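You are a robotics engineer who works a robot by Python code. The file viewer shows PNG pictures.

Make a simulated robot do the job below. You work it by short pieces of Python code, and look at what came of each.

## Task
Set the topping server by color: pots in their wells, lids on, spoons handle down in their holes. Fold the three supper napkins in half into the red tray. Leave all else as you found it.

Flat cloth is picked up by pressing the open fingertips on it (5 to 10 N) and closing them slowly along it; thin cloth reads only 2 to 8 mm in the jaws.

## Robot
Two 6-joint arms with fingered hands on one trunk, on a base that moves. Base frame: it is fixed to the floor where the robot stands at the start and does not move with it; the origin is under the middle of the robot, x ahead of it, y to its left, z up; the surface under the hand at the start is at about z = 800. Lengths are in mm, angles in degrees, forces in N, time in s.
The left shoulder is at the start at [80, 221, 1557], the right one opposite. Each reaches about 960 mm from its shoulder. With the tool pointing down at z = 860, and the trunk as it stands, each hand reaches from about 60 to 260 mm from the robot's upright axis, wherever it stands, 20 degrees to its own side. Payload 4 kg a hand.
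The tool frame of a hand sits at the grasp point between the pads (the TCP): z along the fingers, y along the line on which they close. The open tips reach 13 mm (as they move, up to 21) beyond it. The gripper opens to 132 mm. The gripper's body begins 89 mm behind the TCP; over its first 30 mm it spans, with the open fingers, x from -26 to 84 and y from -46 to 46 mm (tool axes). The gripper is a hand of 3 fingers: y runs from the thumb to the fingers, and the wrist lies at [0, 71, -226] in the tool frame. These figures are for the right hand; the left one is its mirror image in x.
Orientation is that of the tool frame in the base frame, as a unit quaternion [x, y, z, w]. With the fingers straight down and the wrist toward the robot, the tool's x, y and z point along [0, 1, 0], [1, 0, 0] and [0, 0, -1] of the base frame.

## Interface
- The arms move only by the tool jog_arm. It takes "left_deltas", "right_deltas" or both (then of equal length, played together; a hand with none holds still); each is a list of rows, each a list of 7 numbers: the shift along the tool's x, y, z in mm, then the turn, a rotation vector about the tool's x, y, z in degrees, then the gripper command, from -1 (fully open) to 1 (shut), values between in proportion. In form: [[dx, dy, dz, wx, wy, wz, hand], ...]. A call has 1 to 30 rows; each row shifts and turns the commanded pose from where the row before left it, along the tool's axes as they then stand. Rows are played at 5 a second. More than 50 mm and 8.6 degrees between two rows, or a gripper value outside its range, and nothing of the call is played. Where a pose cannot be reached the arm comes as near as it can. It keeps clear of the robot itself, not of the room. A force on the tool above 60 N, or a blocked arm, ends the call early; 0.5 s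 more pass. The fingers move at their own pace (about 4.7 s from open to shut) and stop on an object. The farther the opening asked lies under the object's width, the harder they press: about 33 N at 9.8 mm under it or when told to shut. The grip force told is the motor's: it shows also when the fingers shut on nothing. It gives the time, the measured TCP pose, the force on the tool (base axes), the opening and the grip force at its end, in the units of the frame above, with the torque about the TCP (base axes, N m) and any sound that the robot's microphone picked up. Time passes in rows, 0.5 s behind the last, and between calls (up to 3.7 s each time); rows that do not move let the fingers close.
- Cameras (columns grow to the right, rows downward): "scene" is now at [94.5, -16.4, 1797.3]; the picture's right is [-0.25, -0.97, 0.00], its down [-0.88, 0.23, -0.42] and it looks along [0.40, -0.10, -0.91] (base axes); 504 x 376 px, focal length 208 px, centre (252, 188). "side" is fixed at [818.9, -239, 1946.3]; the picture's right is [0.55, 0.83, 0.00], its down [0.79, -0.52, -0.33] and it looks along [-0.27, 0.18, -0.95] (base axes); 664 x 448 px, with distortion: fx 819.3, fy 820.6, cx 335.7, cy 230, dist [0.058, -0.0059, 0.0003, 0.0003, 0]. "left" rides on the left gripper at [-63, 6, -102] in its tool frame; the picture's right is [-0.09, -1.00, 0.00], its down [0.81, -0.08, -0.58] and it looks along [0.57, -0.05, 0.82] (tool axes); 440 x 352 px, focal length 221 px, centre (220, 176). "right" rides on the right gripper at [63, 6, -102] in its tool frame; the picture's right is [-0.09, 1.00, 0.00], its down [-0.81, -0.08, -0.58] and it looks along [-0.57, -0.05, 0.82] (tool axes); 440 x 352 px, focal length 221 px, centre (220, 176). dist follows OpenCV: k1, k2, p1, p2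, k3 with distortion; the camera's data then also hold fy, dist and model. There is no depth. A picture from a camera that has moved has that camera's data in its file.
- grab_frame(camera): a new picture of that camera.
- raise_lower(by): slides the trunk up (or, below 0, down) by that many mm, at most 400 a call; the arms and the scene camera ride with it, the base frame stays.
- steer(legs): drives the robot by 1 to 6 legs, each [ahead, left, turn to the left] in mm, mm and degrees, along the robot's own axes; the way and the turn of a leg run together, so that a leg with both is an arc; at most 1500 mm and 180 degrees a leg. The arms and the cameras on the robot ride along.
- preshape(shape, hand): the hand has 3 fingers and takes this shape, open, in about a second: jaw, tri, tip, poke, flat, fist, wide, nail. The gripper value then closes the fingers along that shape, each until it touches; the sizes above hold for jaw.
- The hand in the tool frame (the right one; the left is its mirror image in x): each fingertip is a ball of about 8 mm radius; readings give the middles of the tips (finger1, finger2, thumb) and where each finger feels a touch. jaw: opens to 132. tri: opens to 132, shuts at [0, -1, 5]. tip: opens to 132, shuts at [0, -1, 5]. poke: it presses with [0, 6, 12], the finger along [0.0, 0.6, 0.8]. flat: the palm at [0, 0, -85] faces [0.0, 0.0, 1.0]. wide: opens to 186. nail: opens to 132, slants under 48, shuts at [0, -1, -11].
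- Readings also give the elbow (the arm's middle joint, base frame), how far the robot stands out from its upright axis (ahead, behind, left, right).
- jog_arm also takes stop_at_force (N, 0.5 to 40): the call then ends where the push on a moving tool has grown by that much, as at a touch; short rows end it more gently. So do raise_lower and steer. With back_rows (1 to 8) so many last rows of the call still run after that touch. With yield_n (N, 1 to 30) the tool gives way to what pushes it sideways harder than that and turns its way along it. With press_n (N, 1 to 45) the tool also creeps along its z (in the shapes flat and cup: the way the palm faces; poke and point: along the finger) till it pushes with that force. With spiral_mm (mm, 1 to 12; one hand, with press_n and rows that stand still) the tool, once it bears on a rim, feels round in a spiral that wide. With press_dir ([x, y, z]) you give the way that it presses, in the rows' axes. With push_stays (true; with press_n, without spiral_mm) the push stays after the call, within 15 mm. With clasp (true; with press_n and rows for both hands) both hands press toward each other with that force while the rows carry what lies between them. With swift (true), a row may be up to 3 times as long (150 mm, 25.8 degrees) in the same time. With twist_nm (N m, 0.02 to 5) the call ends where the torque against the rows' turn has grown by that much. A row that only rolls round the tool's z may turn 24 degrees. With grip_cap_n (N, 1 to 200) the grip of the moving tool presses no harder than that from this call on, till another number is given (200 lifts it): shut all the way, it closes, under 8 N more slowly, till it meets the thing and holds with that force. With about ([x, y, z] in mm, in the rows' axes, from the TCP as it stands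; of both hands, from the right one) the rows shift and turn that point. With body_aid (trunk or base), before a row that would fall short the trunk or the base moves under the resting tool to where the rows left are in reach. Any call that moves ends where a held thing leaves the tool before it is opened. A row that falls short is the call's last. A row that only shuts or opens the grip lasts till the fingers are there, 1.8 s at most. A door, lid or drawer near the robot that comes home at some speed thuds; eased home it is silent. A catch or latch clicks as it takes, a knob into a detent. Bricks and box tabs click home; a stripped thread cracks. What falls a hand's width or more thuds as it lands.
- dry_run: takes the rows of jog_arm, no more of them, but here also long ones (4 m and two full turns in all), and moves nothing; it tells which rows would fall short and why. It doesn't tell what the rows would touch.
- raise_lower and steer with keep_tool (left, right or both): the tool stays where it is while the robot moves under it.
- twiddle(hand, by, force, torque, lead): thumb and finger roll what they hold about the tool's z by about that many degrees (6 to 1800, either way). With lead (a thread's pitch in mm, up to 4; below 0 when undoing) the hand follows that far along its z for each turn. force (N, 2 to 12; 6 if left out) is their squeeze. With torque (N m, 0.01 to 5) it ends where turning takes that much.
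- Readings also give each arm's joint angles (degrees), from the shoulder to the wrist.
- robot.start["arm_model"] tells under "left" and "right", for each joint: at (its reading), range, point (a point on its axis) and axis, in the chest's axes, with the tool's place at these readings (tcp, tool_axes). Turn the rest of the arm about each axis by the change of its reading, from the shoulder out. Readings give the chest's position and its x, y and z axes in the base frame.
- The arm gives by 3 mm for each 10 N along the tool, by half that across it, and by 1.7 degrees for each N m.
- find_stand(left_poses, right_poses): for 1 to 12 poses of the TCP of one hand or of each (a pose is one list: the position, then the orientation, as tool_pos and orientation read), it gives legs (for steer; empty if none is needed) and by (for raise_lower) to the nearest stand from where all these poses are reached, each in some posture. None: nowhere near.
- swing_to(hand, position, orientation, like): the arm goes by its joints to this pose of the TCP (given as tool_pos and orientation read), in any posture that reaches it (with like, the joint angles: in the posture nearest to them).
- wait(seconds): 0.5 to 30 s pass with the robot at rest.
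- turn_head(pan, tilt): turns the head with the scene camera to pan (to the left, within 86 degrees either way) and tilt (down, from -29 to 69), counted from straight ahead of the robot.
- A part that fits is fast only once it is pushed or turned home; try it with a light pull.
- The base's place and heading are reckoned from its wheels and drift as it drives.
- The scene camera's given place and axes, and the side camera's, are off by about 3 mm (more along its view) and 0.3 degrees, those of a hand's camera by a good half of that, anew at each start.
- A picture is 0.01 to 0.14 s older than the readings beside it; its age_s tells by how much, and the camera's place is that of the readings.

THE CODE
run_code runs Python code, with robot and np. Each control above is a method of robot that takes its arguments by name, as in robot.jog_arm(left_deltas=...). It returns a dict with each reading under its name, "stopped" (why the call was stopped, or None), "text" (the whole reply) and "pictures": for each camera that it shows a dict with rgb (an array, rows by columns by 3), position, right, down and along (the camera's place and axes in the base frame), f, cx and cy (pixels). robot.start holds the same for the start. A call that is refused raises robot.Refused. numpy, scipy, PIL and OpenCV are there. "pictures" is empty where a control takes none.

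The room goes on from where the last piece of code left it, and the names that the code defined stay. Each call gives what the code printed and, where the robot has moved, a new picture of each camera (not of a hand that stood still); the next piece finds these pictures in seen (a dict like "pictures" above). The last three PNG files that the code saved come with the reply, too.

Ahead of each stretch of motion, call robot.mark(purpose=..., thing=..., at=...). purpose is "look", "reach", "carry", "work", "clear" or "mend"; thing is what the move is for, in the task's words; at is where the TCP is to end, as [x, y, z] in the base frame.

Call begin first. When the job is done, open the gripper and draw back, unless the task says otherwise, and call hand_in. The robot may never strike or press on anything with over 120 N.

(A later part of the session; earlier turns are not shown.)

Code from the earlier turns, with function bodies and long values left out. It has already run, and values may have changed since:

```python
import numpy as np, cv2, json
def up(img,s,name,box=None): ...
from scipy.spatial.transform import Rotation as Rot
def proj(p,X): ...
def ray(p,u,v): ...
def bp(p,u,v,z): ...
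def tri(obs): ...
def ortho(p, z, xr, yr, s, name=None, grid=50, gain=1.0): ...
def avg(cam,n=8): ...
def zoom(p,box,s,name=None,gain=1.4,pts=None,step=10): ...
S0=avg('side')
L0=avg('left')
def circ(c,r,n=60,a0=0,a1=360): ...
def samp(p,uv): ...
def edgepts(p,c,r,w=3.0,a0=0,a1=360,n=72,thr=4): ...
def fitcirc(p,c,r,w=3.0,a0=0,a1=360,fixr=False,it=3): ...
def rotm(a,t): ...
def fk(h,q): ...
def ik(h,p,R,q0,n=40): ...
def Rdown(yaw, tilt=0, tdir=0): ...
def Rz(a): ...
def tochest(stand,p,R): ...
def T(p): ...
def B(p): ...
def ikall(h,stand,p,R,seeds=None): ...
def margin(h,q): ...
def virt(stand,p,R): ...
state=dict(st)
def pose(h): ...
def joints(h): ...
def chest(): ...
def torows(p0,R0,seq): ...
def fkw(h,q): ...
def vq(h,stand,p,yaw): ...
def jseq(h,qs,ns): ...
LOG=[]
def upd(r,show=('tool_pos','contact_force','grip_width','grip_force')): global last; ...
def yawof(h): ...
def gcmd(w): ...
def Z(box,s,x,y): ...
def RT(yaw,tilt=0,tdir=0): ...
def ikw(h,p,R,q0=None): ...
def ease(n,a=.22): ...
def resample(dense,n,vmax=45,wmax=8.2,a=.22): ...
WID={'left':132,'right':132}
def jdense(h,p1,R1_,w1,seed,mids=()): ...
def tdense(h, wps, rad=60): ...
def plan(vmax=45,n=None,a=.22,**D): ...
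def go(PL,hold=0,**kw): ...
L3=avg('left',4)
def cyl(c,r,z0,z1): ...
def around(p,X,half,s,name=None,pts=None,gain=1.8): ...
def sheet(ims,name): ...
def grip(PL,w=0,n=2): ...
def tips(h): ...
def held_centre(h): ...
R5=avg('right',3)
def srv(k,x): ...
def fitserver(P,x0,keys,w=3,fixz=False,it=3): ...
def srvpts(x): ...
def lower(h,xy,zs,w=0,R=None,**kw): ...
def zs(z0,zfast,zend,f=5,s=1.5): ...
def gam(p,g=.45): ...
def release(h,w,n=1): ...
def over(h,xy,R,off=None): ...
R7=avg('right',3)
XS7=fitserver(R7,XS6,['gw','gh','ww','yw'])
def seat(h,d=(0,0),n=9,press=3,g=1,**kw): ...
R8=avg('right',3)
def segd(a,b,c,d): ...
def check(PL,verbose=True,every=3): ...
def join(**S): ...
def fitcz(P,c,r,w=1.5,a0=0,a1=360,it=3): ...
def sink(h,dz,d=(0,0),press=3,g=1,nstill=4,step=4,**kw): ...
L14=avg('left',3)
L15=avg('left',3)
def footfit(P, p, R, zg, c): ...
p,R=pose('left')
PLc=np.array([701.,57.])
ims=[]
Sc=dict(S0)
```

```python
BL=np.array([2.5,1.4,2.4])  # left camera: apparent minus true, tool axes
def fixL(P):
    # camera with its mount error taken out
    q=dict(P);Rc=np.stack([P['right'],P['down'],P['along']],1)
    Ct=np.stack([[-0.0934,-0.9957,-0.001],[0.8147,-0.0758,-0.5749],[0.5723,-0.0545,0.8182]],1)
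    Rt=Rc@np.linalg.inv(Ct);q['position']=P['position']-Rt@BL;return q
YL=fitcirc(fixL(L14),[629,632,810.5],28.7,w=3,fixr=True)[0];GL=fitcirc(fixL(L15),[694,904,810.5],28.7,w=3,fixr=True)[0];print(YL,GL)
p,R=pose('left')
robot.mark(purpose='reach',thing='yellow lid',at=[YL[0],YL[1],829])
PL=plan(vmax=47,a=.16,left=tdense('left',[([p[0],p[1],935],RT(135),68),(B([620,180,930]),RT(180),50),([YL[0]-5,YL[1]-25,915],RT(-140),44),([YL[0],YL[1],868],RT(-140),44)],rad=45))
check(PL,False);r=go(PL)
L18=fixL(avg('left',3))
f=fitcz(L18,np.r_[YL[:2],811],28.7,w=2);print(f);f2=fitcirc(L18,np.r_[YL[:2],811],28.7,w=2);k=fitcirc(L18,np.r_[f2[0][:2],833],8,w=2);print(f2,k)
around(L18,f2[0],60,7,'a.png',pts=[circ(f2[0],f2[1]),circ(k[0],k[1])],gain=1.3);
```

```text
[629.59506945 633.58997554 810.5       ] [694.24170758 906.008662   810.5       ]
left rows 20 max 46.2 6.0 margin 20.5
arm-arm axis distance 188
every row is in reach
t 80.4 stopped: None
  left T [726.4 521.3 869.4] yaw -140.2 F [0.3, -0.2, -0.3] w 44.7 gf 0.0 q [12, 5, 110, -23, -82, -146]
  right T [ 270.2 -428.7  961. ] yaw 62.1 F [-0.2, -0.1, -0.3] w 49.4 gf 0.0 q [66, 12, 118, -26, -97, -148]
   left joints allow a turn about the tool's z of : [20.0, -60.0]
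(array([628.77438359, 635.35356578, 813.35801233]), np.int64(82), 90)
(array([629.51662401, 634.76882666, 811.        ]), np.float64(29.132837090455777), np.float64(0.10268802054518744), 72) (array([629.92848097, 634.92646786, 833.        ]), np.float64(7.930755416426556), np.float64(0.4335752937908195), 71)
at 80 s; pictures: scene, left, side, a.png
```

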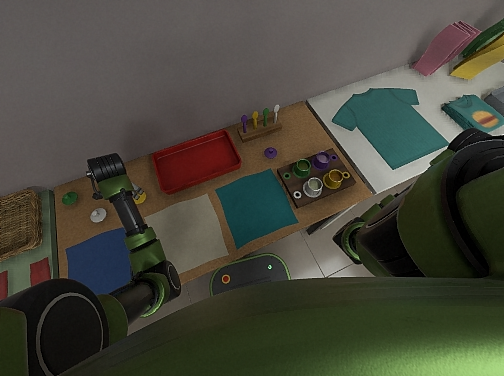

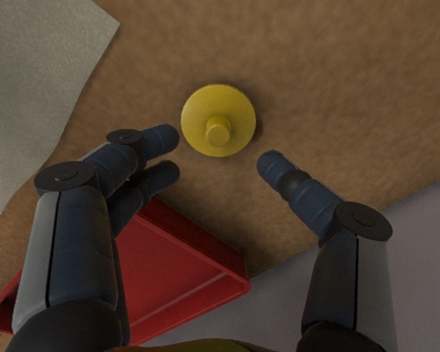

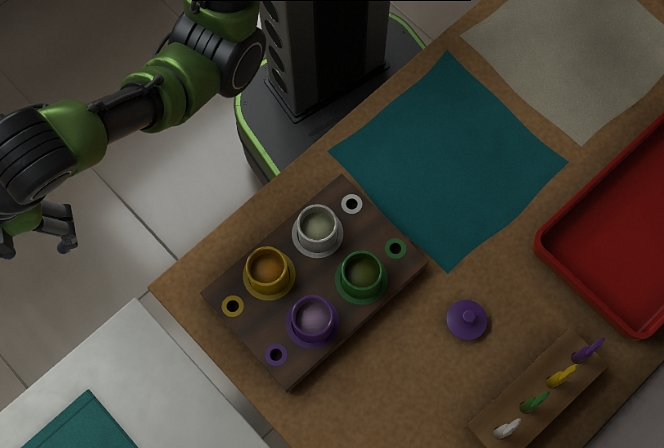

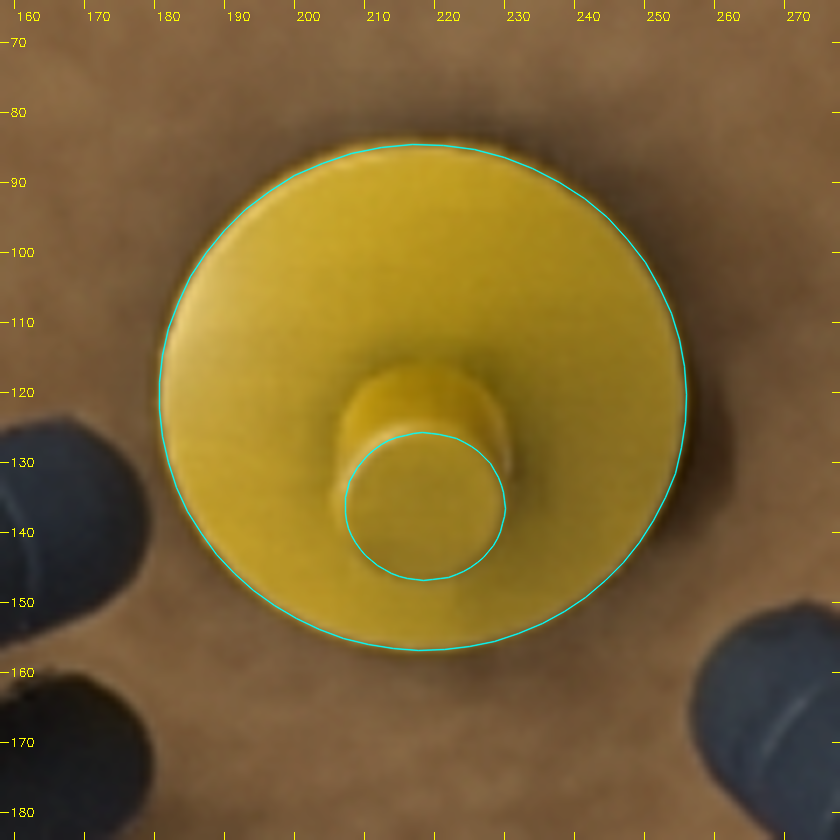

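```python
def knobgrasp(h,c,R,z=830,cap=14,w=36):
    t=over(h,c,R,[0,2.3]);p,_=pose(h)
    PL=plan(vmax=14,**{h:tdense(h,[([t[0],t[1],(p[2]+z)/2],R,w+2),([t[0],t[1],z],R,w)],rad=8)})
    r=go(grip(PL,0,3),grip_cap_n=cap);print(state[h+'_fingertips'],held_centre(h));return r
r=knobgrasp('left',[629.6,634.8],RT(-140))
L19=fixL(avg('left',3));p,R=pose('left')
f=fitcz(L19,[629.6,634.8,812],28.7,w=3);print(f,R.T@(f[0]-p))
around(L19,f[0],70,6,'a.png',pts=[circ(f[0],28.7)],gain=1.3);
```

```text
t 83.5 stopped: None
  left T [727.8 523.6 830.1] yaw -139.7 F [0.5, 0.5, -1.0] w 9.2 gf 9.6 q [12, 4, 105, -24, -76, -143]
  right T [ 270.2 -428.7  961.1] yaw 62.1 F [-0.5, -0.3, -0.3] w 49.4 gf 0.2 q [66, 12, 118, -26, -97, -148]
   left_mean force : [0.44, 0.47, -0.88]
   left_touch : [[-7.6, 7.2, 5.2], [7.1, 6.9, 5.1], [-0.4, -7.1, 3.3]]
   right_mean force : [-0.29, -0.11, -0.24]
   left joints allow a turn about the tool's z of : [20.0, -70.0]
[[-11.6, 11.5, 4.7], [11.8, 10.6, 4.7], [-0.6, -12.7, 4.3]] (array([-0.24572954,  2.06103203]), np.float64(14.765282730317233))
(array([629.36853669, 636.49781296, 814.02795253]), np.int64(48), 86) [-1.60963602  1.3360935  16.0642922 ]
at 84 s; pictures: scene, left, side, a.png
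```

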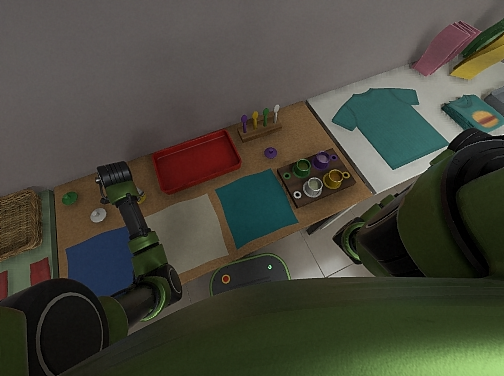

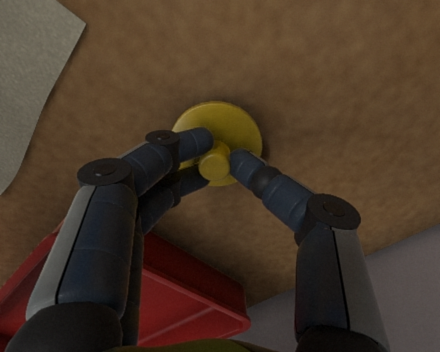

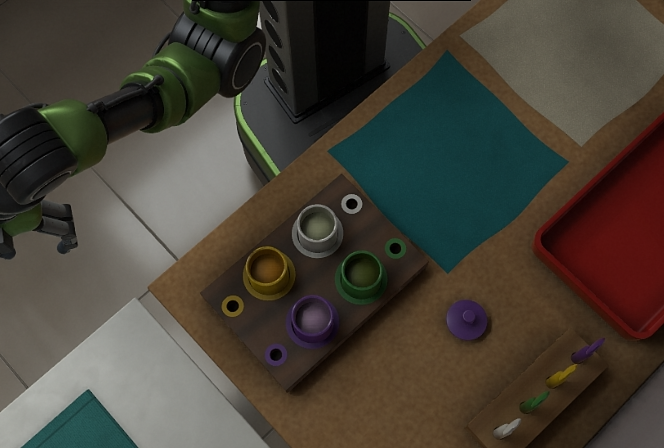

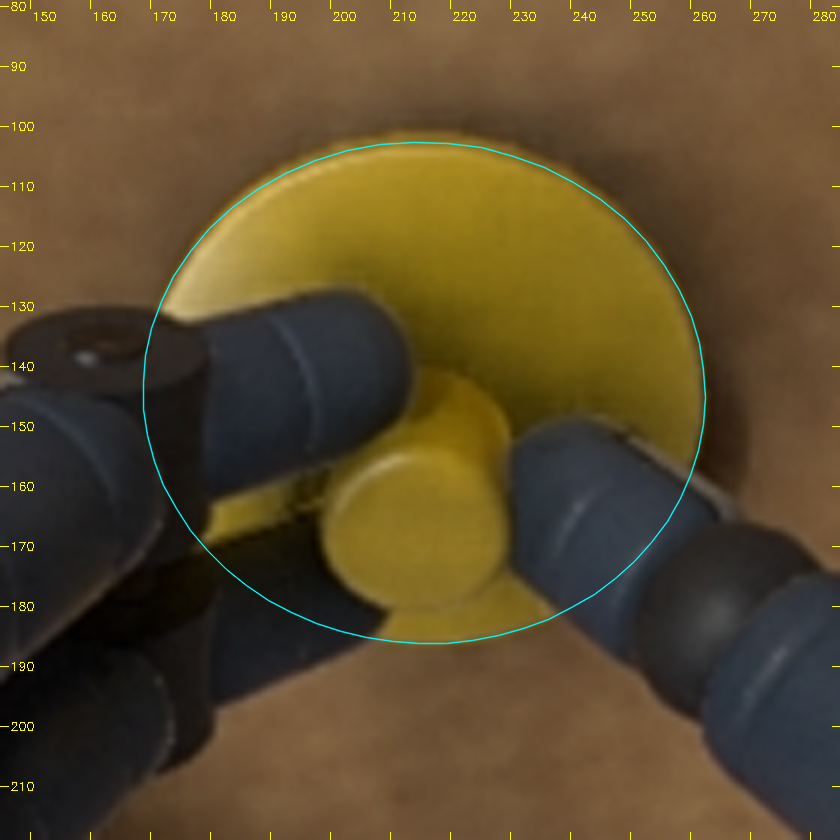

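```python
S20=avg('side',6);Sc=dict(S20);Sc['position']=S20['position']+[-4.55,-1.25,-1.1]
RIM={}
for k in('yw','ww','gw','pw'):
    c=np.r_[srv(k,XS7)[:2],877.5];a=fitcirc(Sc,c,22.5,w=2.5);b=fitcirc(Sc,a[0],26.8,w=1.8);RIM[k]=a[0][:2];print(k,c.round(1),a[0].round(1),round(a[1],1),b[0].round(1),round(b[1],1))
zoom(gam(S20,.6),(235,195,400,355),6,'b.png',1.2);zoom(gam(Sc,.6),(235,195,400,355),6,'b.png',1.2,pts=[circ(np.r_[RIM[k],877.5],r) for k in RIM for r in(26.8,)])
tg=over('left',RIM['yw'],RT(135));p,R=pose('left');WID['left']=0
robot.mark(purpose='carry',thing='yellow lid',at=[tg[0],tg[1],901])
PL=plan(vmax=45,a=.18,left=tdense('left',[([p[0],p[1],915],RT(-140),0),(B([610,170,945]),RT(178),0),(np.r_[tg,950]+B([6,14,0]),RT(135),0),([tg[0],tg[1],920],RT(135),0)],rad=45))
check(PL,False);r=go(PL)
L20=fixL(avg('left',3));p,R=pose('left')
f=fitcz(L20,p+R@[-1.6,1.3,16],28.7,w=2);print(f,R.T@(f[0]-p),held_centre('left'))
XL4=fitserver(L20,XS7,['ph','wh','ww','yw','pw'])
zoom(gam(L20,.6),(130,40,310,220),6,'a.png',1.2,pts=[circ(f[0],28.7),circ(np.r_[RIM['yw'],877.5],26.8),circ(np.r_[RIM['yw'],877.5],22.5),circ(srv('yw',XL4),37.1)]);
```

```text
yw [ 497.4 -142.7  877.5] [ 497.9 -143.9  877.5] 24.5 [ 498.1 -143.6  877.5] 27.7
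ww [483.8 -51.8 877.5] [484.7 -52.5 877.5] 24.4 [484.4 -52.6 877.5] 27.6
gw [574.5 -38.2 877.5] [574.9 -38.9 877.5] 24.5 [574.8 -39.1 877.5] 27.5
pw [ 588.1 -129.   877.5] [ 587.9 -127.3  877.5] 22.1 [ 588.6 -127.9  877.5] 26.3
left rows 24 max 44.5 5.0 margin 18.7
arm-arm axis distance 169
every row is in reach
t 88.9 stopped: None
  left T [ 466.1 -225.5  919.3] yaw 134.8 F [0.6, 0.2, -2.3] w 9.1 gf 14.4 q [-68, 48, 51, -22, -65, -144]
  right T [ 270.1 -429.   960.7] yaw 62.1 F [0.0, 0.1, -0.3] w 49.4 gf 0.2 q [66, 12, 118, -26, -97, -148]
   left_touch : [[-7.3, 7.3, 5.2], [6.4, 7.4, 5.5], [-0.1, -6.1, 4.1]]
   left joints allow a turn about the tool's z of : [20.0, -40.0]
(array([ 496.48476258, -143.41316646,  904.99623659]), np.int64(28), 89) [-1.42512557  1.50510299 14.31183518] (array([-0.20692975,  3.06982654]), np.float64(14.17285695725368))
server [ -6.05  -2.51   0.12 831.32] n 233 inl 184 {'gh': [562.4, 27.0], 'wh': [471.7, 12.6], 'ph': [597.3, -196.1], 'yh': [506.7, -210.2], 'gw': [572.7, -39.2], 'ww': [482.1, -53.4], 'pw': [586.9, -129.9], 'yw': [496.2, -144.2]}
at 89 s; pictures: scene, left, side, b.png, a.png
```

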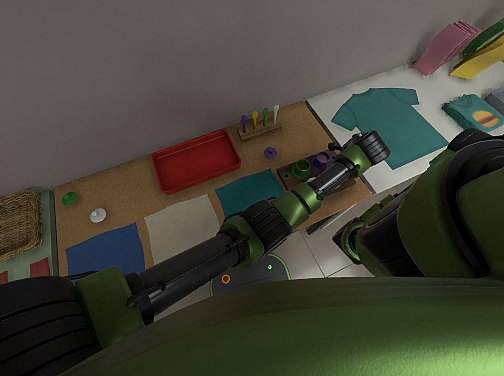

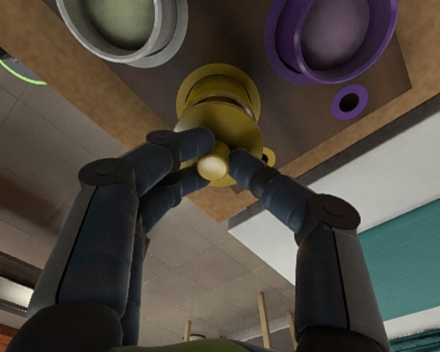

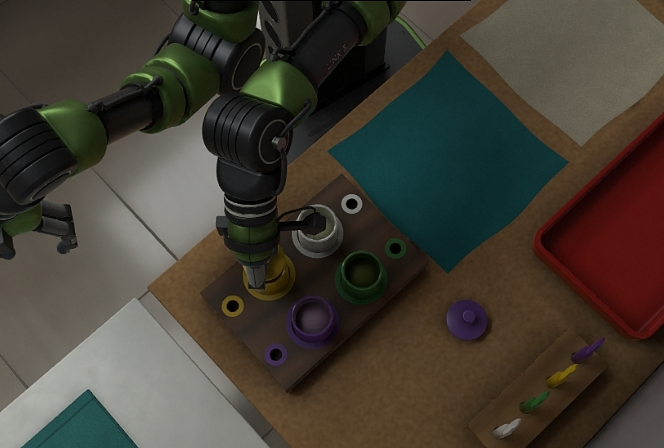

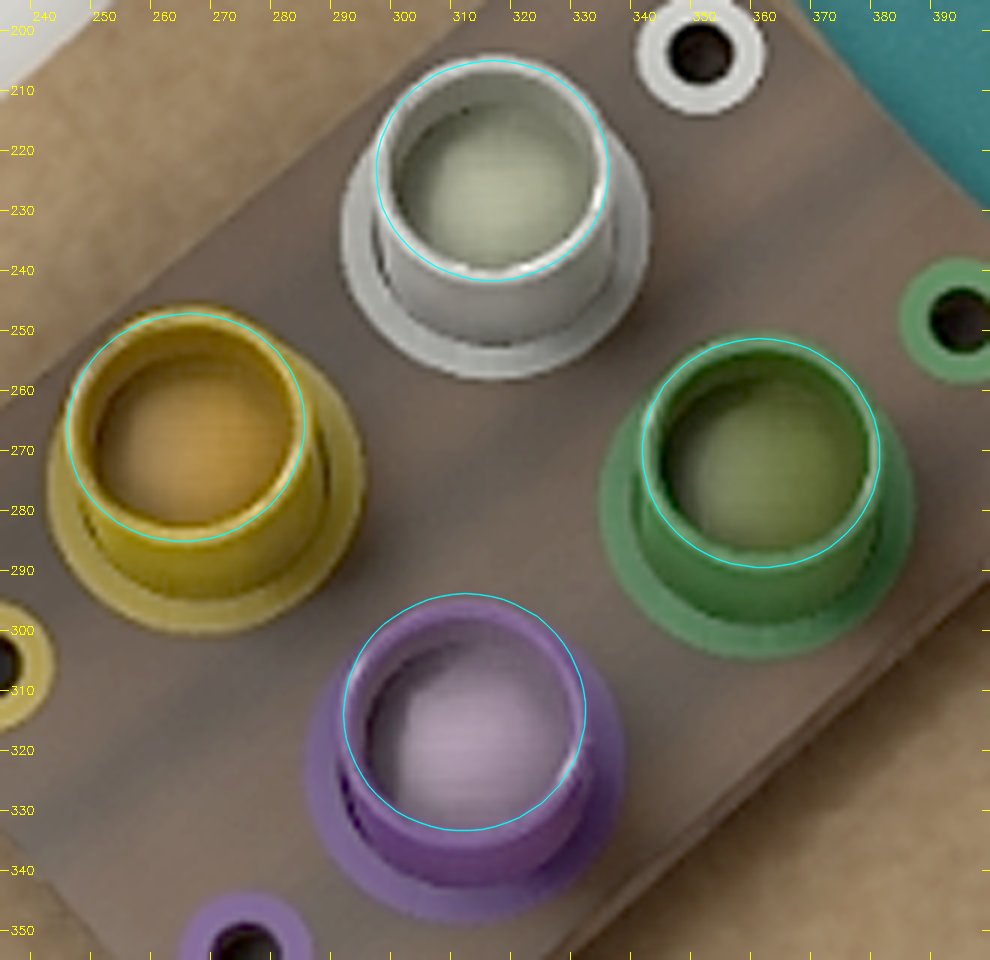

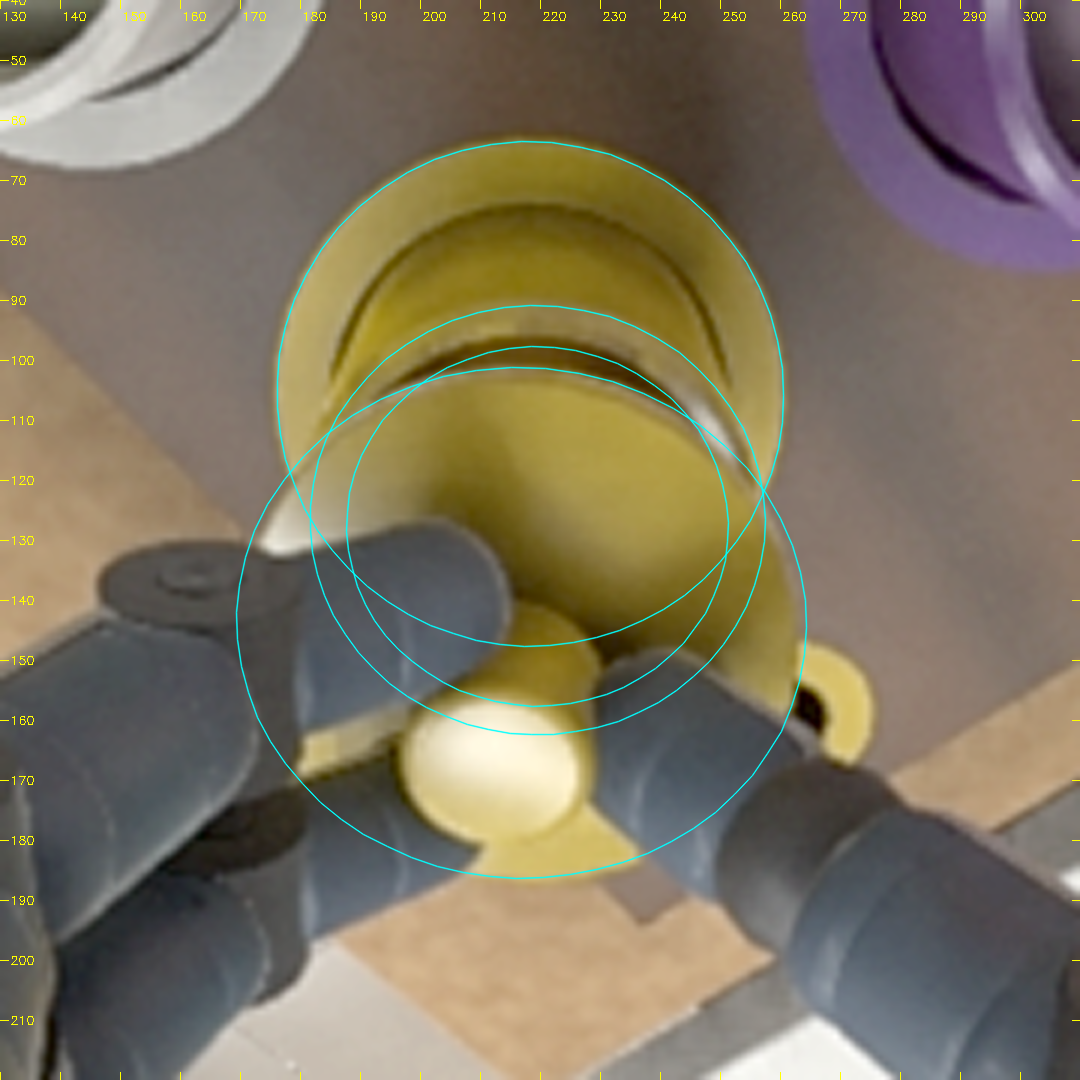

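```python
rows=[[.1,0,3,-2,0,0,1],[0,0,3.5,-2,0,0,1]]
# after the turn, go down along the world vertical
Rx=rotm([1,0,0],np.radians(-4));dn=Rx.T@[0,0,1.]
rows+=[list(dn*d)+[0,0,0,1] for d in(3,2)]+[[0,0,0,0,0,0,1]]*6
r=upd(robot.jog_arm(left_deltas=[[float(x) for x in q] for q in rows],about=[0,1.5,24],press_n=4,press_dir=[0,0,1]))
L21=fixL(avg('left',3))
sheet([zoom(gam(q,.6),(150,60,290,210),5,None,1.2) for q in(L20,L21)],'a.png')
```

```text
t 91.1 stopped: None
  left T [ 467.1 -226.9  895.1] yaw 134.7 F [0.8, -0.6, 4.3] w 9.4 gf 14.2 q [-67, 52, 39, -21, -61, -144]
  right T [ 269.9 -428.7  960.9] yaw 62.1 F [-0.1, -0.1, -0.4] w 49.4 gf 0.1 q [66, 12, 118, -26, -97, -148]
   left_mean force : [0.95, -0.05, 1.01]
   left_touch : [[-7.6, 6.6, 5.4], [7.2, 8.0, 4.5], [-0.4, -7.3, 4.6]]
   right_mean force : [-0.14, 0.1, -0.22]
   left joints allow a turn about the tool's z of : [20.0, -20.0]
at 91 s; pictures: scene, left, side, a.png
```

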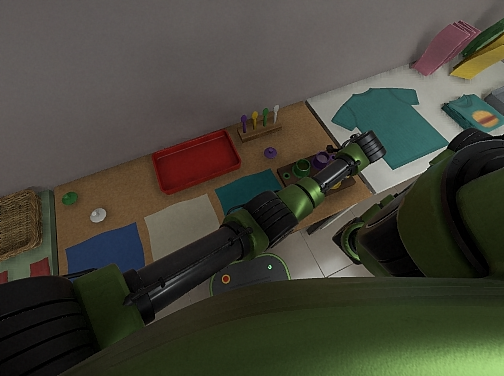

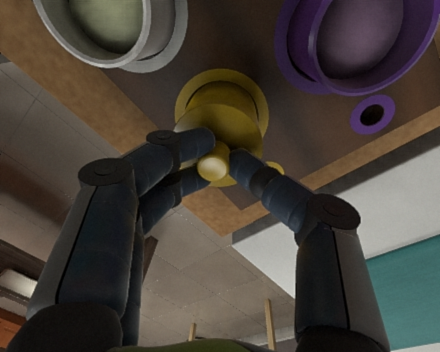

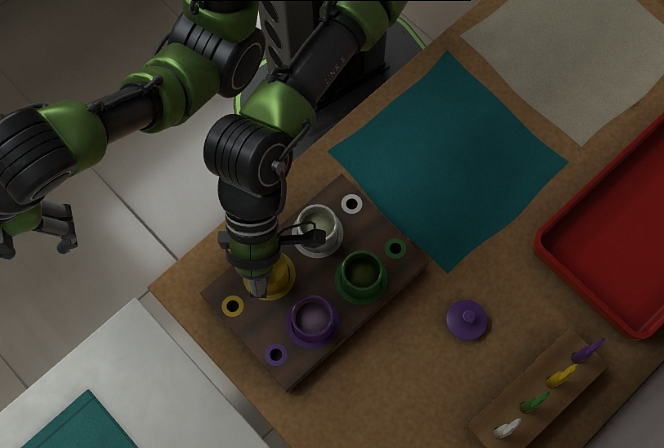

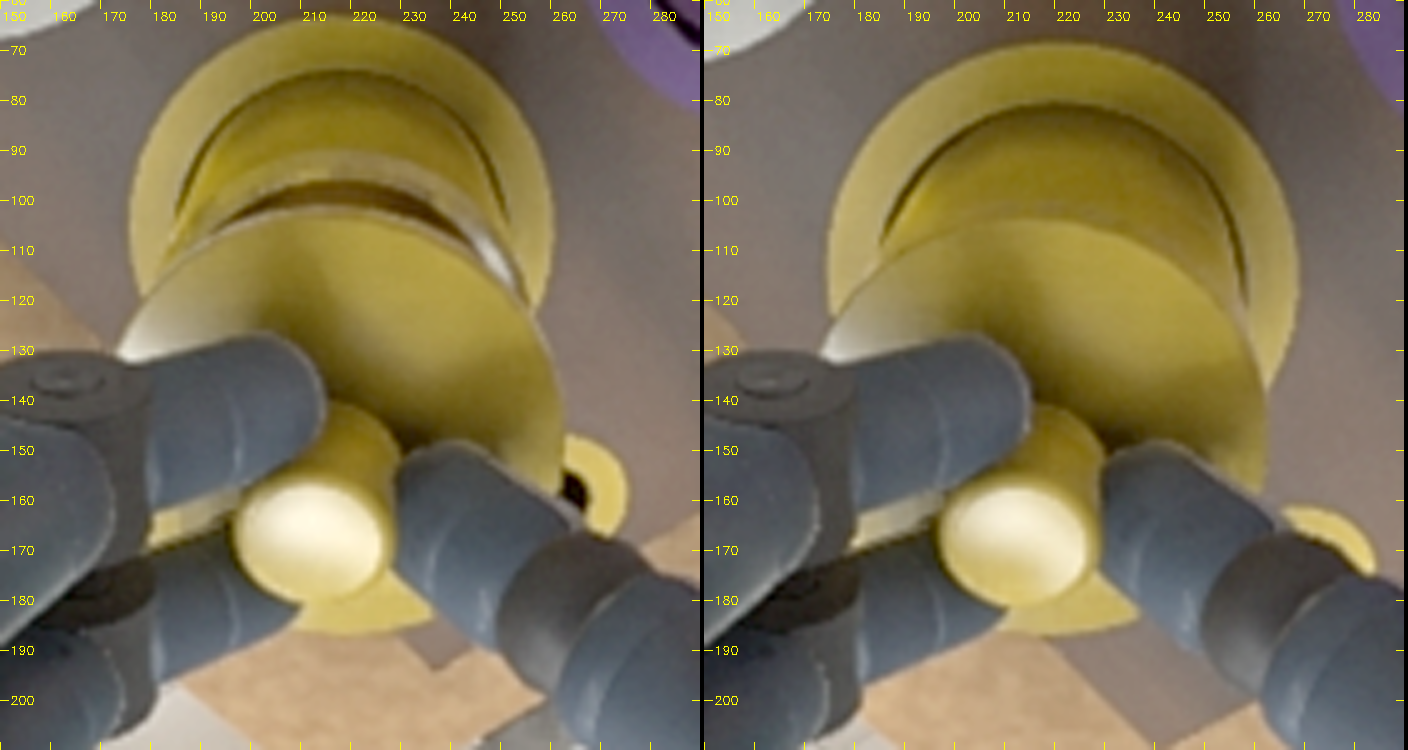

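```python
robot.mark(purpose='work',thing='yellow lid',at=list(pose('left')[0]))
r=upd(robot.jog_arm(left_deltas=[[0,0,0,0,0,0,1]]*5,press_n=10))
L22=fixL(avg('left',3))
sheet([zoom(gam(q,.6),(150,60,290,210),5,None,1.2) for q in(L21,L22)],'a.png')
print(state['left_fingertips'])
```

```text
t 92.5 stopped: None
  left T [ 467.3 -227.3  894.7] yaw 134.7 F [1.5, 1.0, 9.0] w 10.1 gf 14.2 q [-67, 52, 39, -21, -61, -143]
  right T [ 270.  -428.6  960.9] yaw 62.1 F [-0.1, -0.1, 0.1] w 49.4 gf 0.0 q [66, 12, 118, -26, -97, -148]
   left_mean force : [0.61, 0.9, 8.17]
   left_touch : [[-8.5, 8.1, 5.6], [7.3, 7.4, 4.6], [0.0, -6.5, 4.5]]
   right_mean force : [-0.11, 0.08, -0.22]
   left joints allow a turn about the tool's z of : [20.0, -20.0]
[[-11.6, 11.5, 4.7], [11.8, 10.6, 4.7], [-0.5, -11.1, 3.1]]
at 93 s; pictures: scene, side, a.png
```

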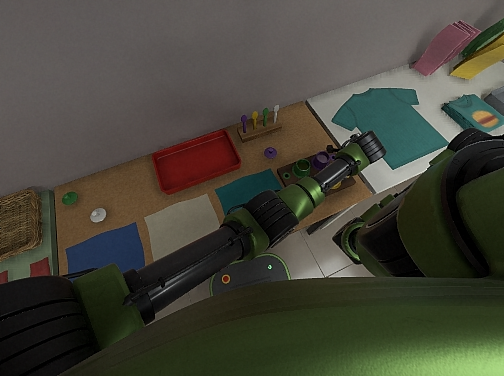

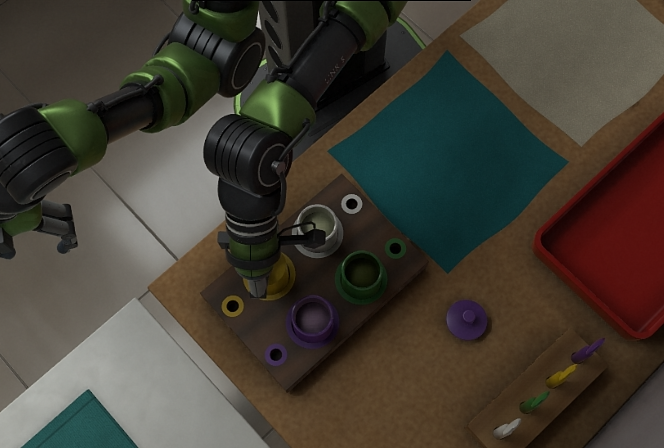

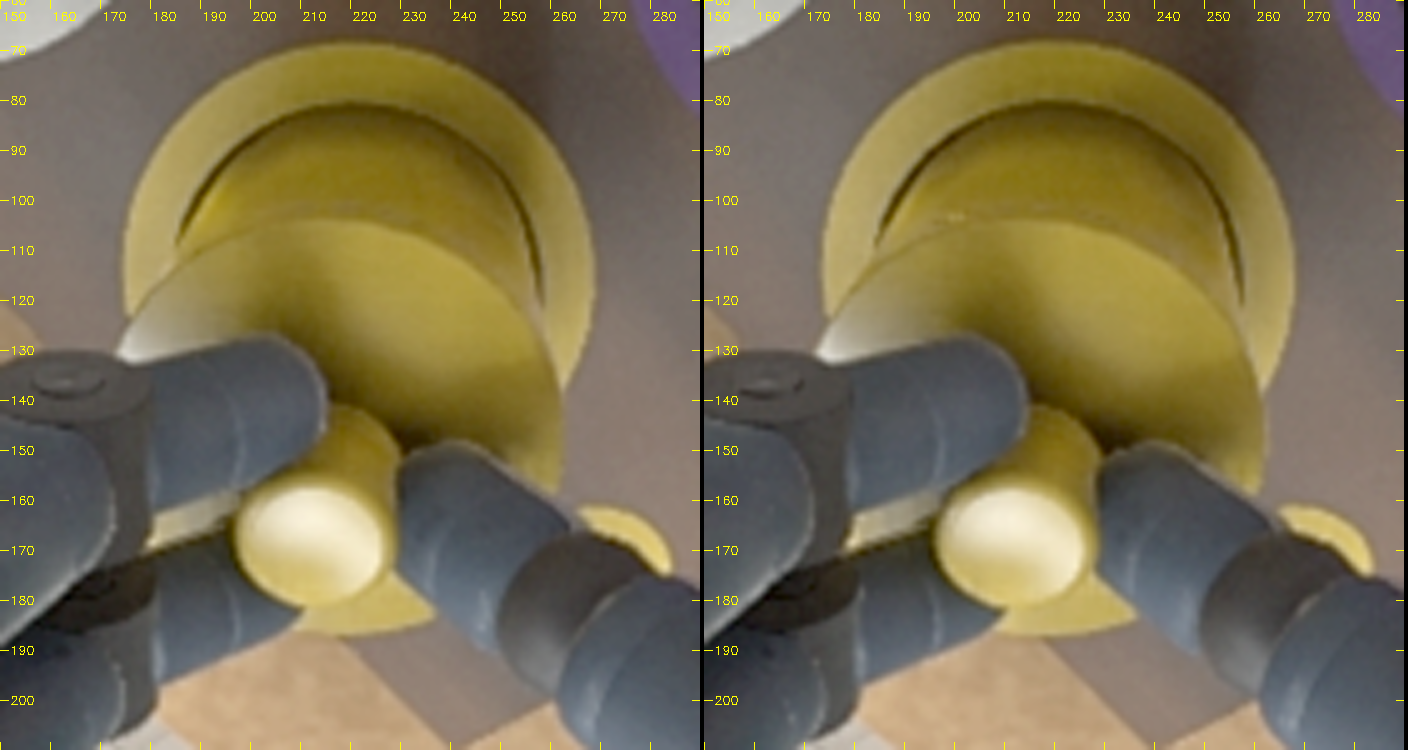

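```python
def letgo(h,w,up=1.5):
    WID[h]=w
    return upd(robot.jog_arm(**{h+'_deltas':[[0,0,-up,0,0,0,1],[0,0,0,0,0,0,gcmd(w)],[0,0,0,0,0,0,gcmd(w)]]}))
p,R=pose('left')
robot.mark(purpose='clear',thing='yellow lid',at=[p[0],p[1],945])
r=letgo('left',34,2.5)
p,R=pose('left');WL=np.array([591.7,790.2])
robot.mark(purpose='reach',thing='white lid',at=[WL[0],WL[1],830])
PL=plan(vmax=47,a=.16,left=tdense('left',[([p[0],p[1],945],RT(135),36),(B([620,200,935]),RT(-175),42),([WL[0]-5,WL[1]-25,915],RT(-125),44),([WL[0],WL[1],868],RT(-125),44)],rad=40))
check(PL,False);r=go(PL)
L23=fixL(avg('left',3))
f2=fitcirc(L23,np.r_[WL[:2],811],29,w=4);f2=fitcirc(L23,f2[0],29,w=2);k=fitcirc(L23,np.r_[f2[0][:2],833],8.3,w=2);print(f2,k)
around(L23,f2[0],60,7,'a.png',pts=[circ(f2[0],f2[1]),circ(k[0],k[1])],gain=1.3);
S23=avg('side',4);zoom(gam(S23,.6),(235,195,400,355),5,'b.png',1.2);
```

```text
t 95.4 stopped: None
  left T [ 466.8 -225.4  891.9] yaw 134.8 F [2.8, -1.0, 2.8] w 34.3 gf 0.0 q [-67, 52, 40, -21, -61, -143]
  right T [ 270.2 -428.9  960.9] yaw 62.1 F [-0.5, 0.2, -0.4] w 49.4 gf 0.0 q [66, 12, 118, -26, -97, -148]
   left_mean force : [1.54, -0.78, -0.27]
   left_touch : [[-6.7, 24.0, 14.3], None, [0.1, -23.8, 11.0]]
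   right_mean force : [-0.12, 0.01, -0.24]
   left joints allow a turn about the tool's z of : [20.0, -20.0]
left rows 26 max 46.1 5.1 margin 18.4
arm-arm axis distance 171
every row is in reach
t 101.9 stopped: None
  left T [713.9 681.2 866.7] yaw -125.2 F [1.1, 1.0, -0.9] w 44.7 gf 0.0 q [32, 10, 104, -20, -79, -150]
  right T [ 270.2 -428.3  961.2] yaw 62.1 F [-0.3, 0.1, -0.2] w 49.4 gf 0.2 q [66, 12, 118, -26, -97, -148]
   left joints allow a turn about the tool's z of : [20.0, -70.0]
(array([590.94872855, 790.05699284, 811.        ]), np.float64(29.173605480036777), np.float64(0.10231518347478996), 72) (array([590.96553359, 789.75537649, 833.        ]), np.float64(8.384074696862593), np.float64(0.31016397276483954), 72)
at 102 s; pictures: scene, left, side, a.png, b.png
```

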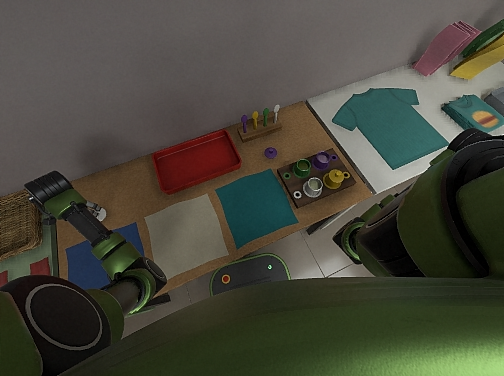

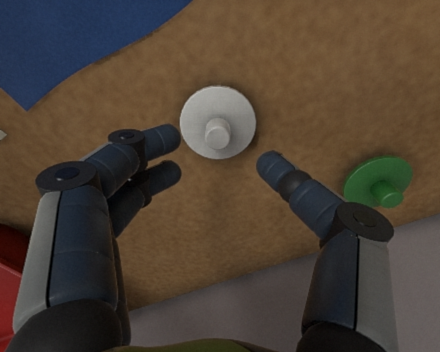

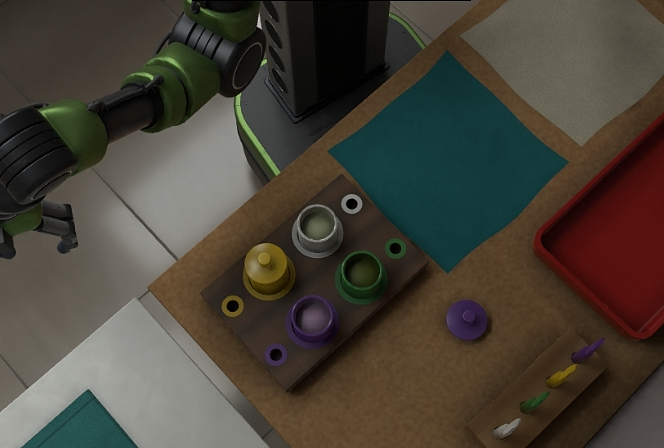

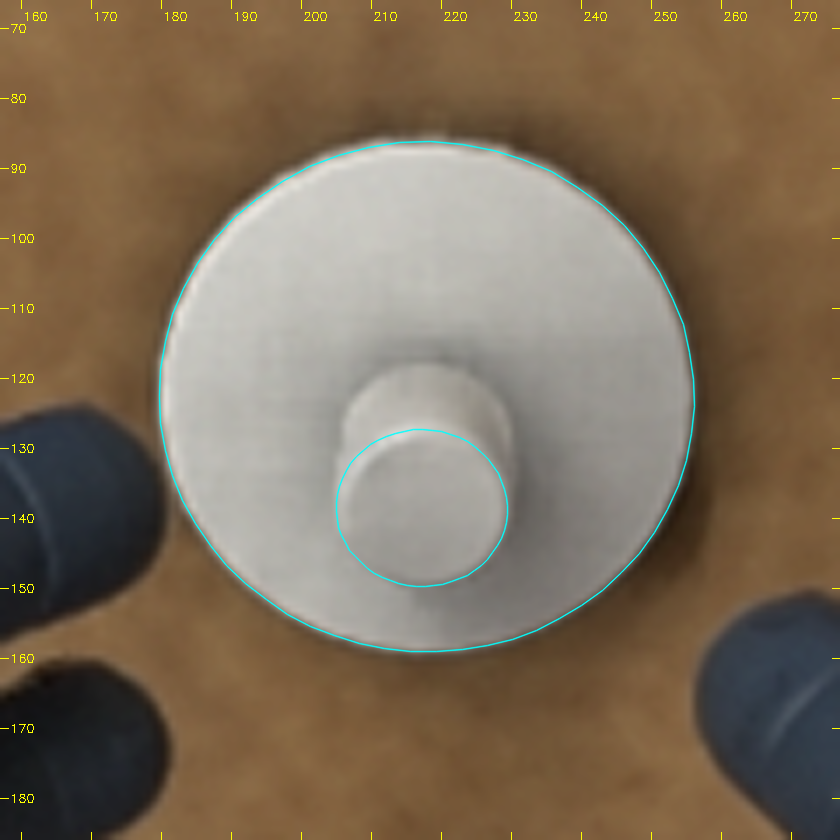

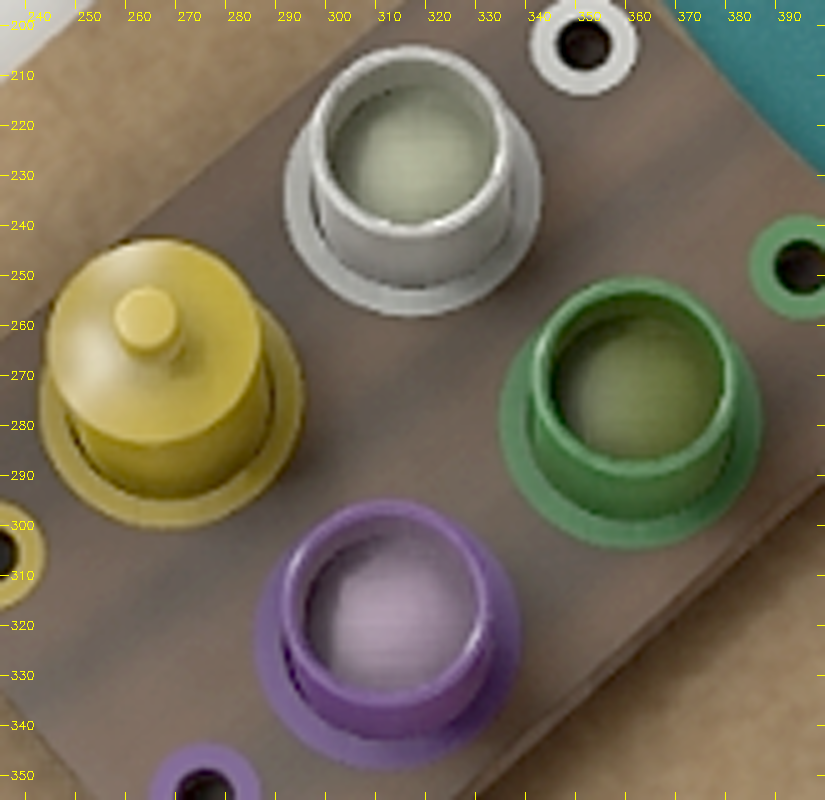

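```python
r=knobgrasp('left',[591,789.9],RT(-125),z=830.5,cap=9)
L24=fixL(avg('left',3));zg=pose('left')[0][2]
if state['left_grip_width']>5:
    tg=over('left',RIM['ww']+[-.8,-.4],RT(135));p,R=pose('left');WID['left']=0
    robot.mark(purpose='carry',thing='white lid',at=[tg[0],tg[1],896])
    PL=plan(vmax=45,a=.18,left=tdense('left',[([p[0],p[1],910],RT(-125),0),(B([600,250,935]),RT(-178),0),(np.r_[tg,945]+B([4,14,0]),RT(135),0),([tg[0],tg[1],918],RT(135),0)],rad=45))
    check(PL,False);r=go(PL)
    L25=fixL(avg('left',3));p,R=pose('left');print(held_centre('left'))
    XL5=fitserver(L25,XL4,['wh','gh','gw','ww'])
    sheet([zoom(gam(L24,.8),(150,50,290,210),5,None,1.1),zoom(gam(L25,.8),(150,50,290,210),5,None,1.1)],'a.png')
```

```text
t 105.1 stopped: None
  left T [713.9 683.9 830.1] yaw -125.2 F [0.5, 0.4, -0.1] w 7.4 gf 7.1 q [32, 9, 99, -21, -73, -148]
  right T [ 270.2 -428.3  961.3] yaw 62.1 F [-0.1, -0.2, -0.2] w 49.4 gf 0.1 q [66, 12, 118, -26, -97, -148]
   left_mean force : [0.41, 0.4, 0.0]
   left_touch : [[-6.4, 9.3, 5.2], [8.5, 10.0, 6.4], [-0.5, -4.0, 3.6]]
   right_mean force : [-0.16, -0.04, -0.23]
   left joints allow a turn about the tool's z of : [20.0, -70.0]
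[[-11.7, 12.2, 4.9], [11.7, 14.9, 5.7], [-0.5, -11.3, 3.9]] (array([1.11478436, 3.88853553]), np.float64(15.274133034604345))
left rows 25 max 45.2 5.4 margin 16.7
arm-arm axis distance 188
every row is in reach
t 111.2 stopped: None
  left T [ 476.6 -135.6  916.7] yaw 135.4 F [0.4, 0.1, -2.0] w 6.9 gf 9.1 q [-65, 32, 79, -19, -76, -151]
  right T [ 270.1 -429.   960.8] yaw 62.1 F [-0.2, -0.1, -0.1] w 49.4 gf 0.1 q [66, 12, 118, -26, -97, -148]
   left_touch : [[-6.0, 8.8, 5.0], [7.4, 9.4, 5.0], [0.0, -4.6, 4.9]]
   left joints allow a turn about the tool's z of : [20.0, -90.0]
(array([1.2433007 , 3.94978587]), np.float64(15.349106369417784))
server [ -5.77  -2.14   0.04 831.2 ] n 188 inl 136 {'gh': [562.8, 27.3], 'wh': [472.1, 13.1], 'ph': [597.4, -195.8], 'yh': [506.8, -209.8], 'gw': [573.1, -38.9], 'ww': [482.4, -53.0], 'pw': [587.1, -129.7], 'yw': [496.4, -143.7]}
at 111 s; pictures: scene, left, side, a.png
```

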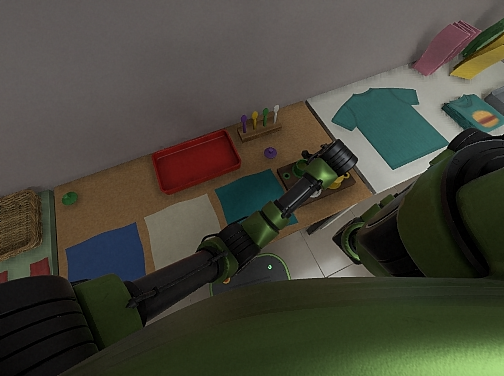

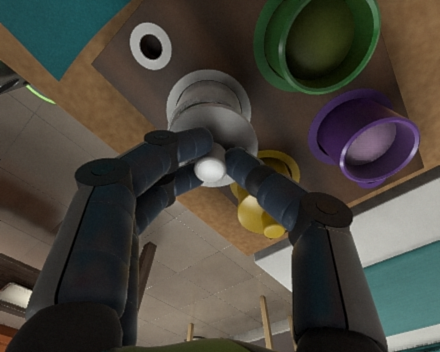

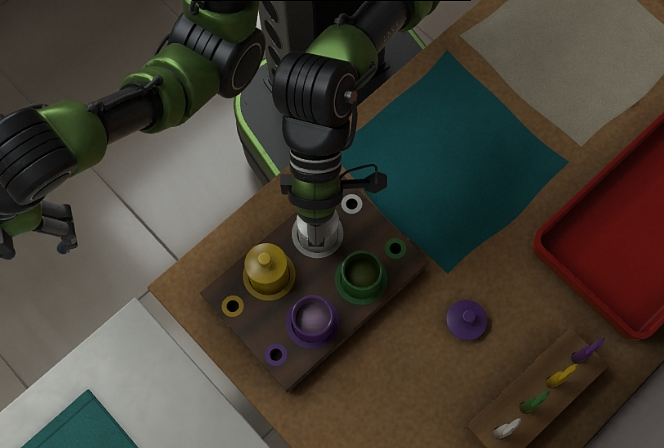

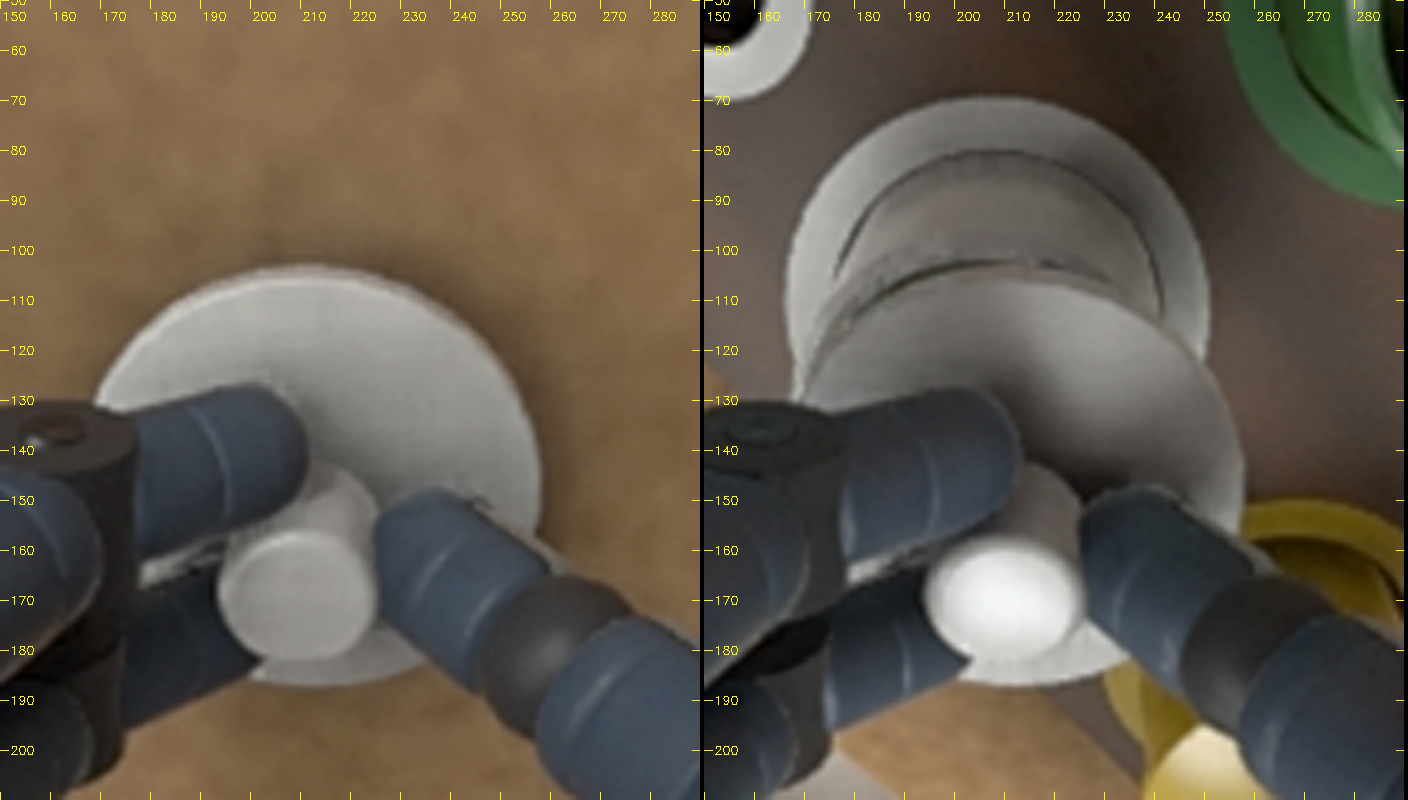

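```python
def lidoff(P,h,key,XLx,p,R,zt=17.5,c0=None):
    c=held_centre(h)[0] if c0 is None else c0
    f=fitcirc(P,p+R@np.r_[c,zt],28.9,w=3,fixr=True);f=fitcirc(P,f[0],28.9,w=1.5,fixr=True)
    pot=np.r_[RIM[key]+srv(key,XLx)[:2]-srv(key,XS7)[:2],875.5]
    print('lid tool',(R.T@(f[0]-p)).round(2),'shift tool',(R.T@(pot-f[0])).round(2));return f[0],pot
s20=[x for x in LOG if abs(x['left_tool_pos'][2]-919.3)<.1][0]
a=lidoff(L20,'left','yw',XL4,np.array(s20['left_tool_pos']),Rot.from_quat(s20['left_orientation']).as_matrix(),c0=[-.5,1.3])
b=lidoff(L25,'left','ww',XL5,p,R)
sheet([zoom(gam(P,.7),(150,50,290,210),5,None,1.1,pts=[circ(x[0],28.9),circ(x[1],27.3),circ(x[1],24.2)]) for P,x in((L20,a),(L25,b))],'a.png')
```

```text
lid tool [ 0.03  1.13 17.5 ] shift tool [ 0.  -1.1 26.3]
lid tool [ 1.66  4.8  17.5 ] shift tool [ 2.24  3.39 23.71]
at 111 s; pictures: a.png
```

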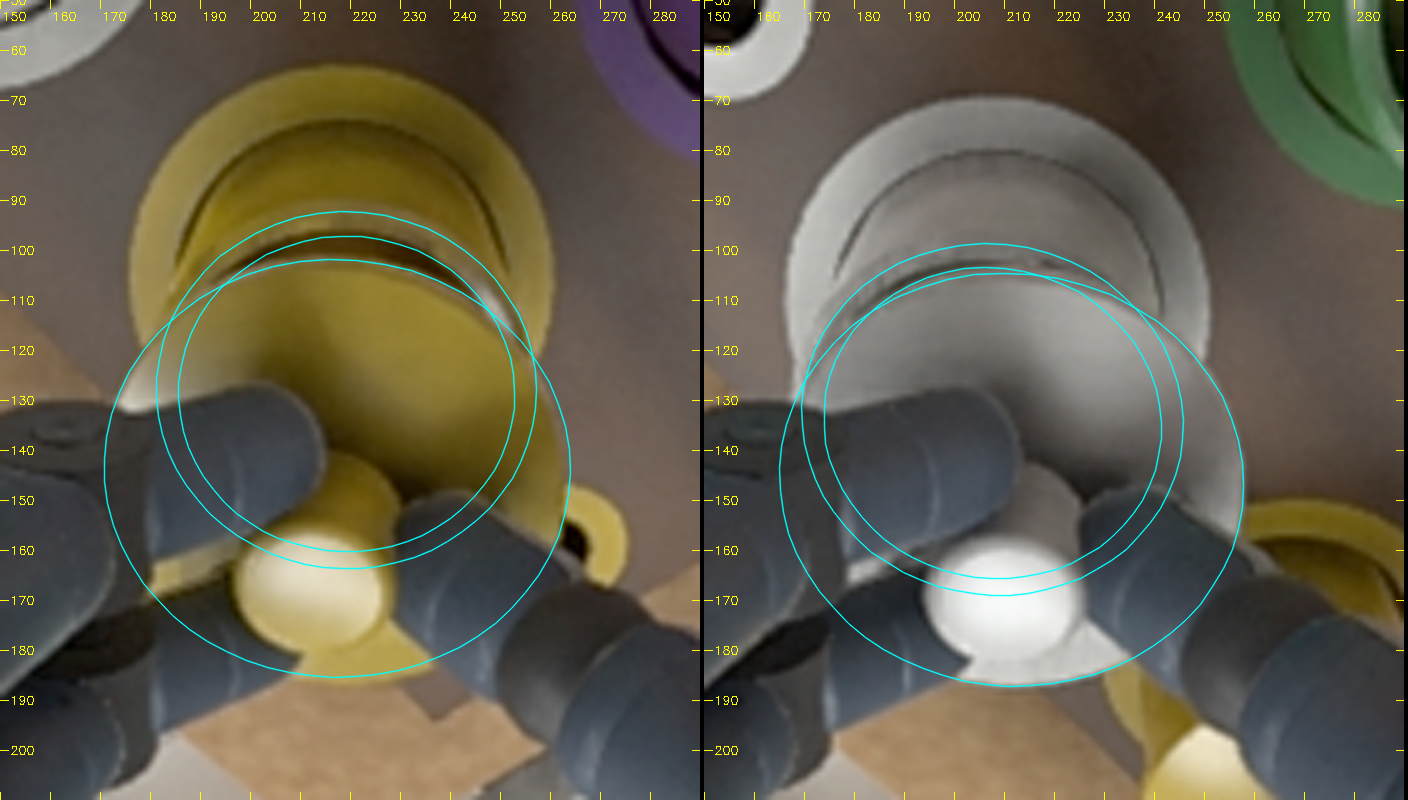

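```python
r=sink('left',12,(1.8,3.5),press=4,nstill=7,step=3.5)
L26=fixL(avg('left',3));zoom(gam(L26,.7),(150,50,290,210),5,'a.png',1.1);
```

```text
t 113.7 stopped: None
  left T [ 473.1 -134.5  895.3] yaw 135.3 F [0.7, 0.8, 4.1] w 7.1 gf 9.2 q [-65, 31, 77, -20, -73, -150]
  right T [ 269.9 -428.7  961.1] yaw 62.1 F [-0.1, -0.1, 0.0] w 49.4 gf 0.1 q [66, 12, 118, -26, -97, -148]
   left_mean force : [1.19, 0.76, 3.7]
   left_touch : [[-5.9, 8.9, 5.5], [7.2, 11.2, 6.1], [0.2, -5.5, 6.3]]
   right_mean force : [-0.11, -0.03, -0.17]
   left joints allow a turn about the tool's z of : [20.0, -110.0]
at 114 s; pictures: scene, left, side, a.png
```

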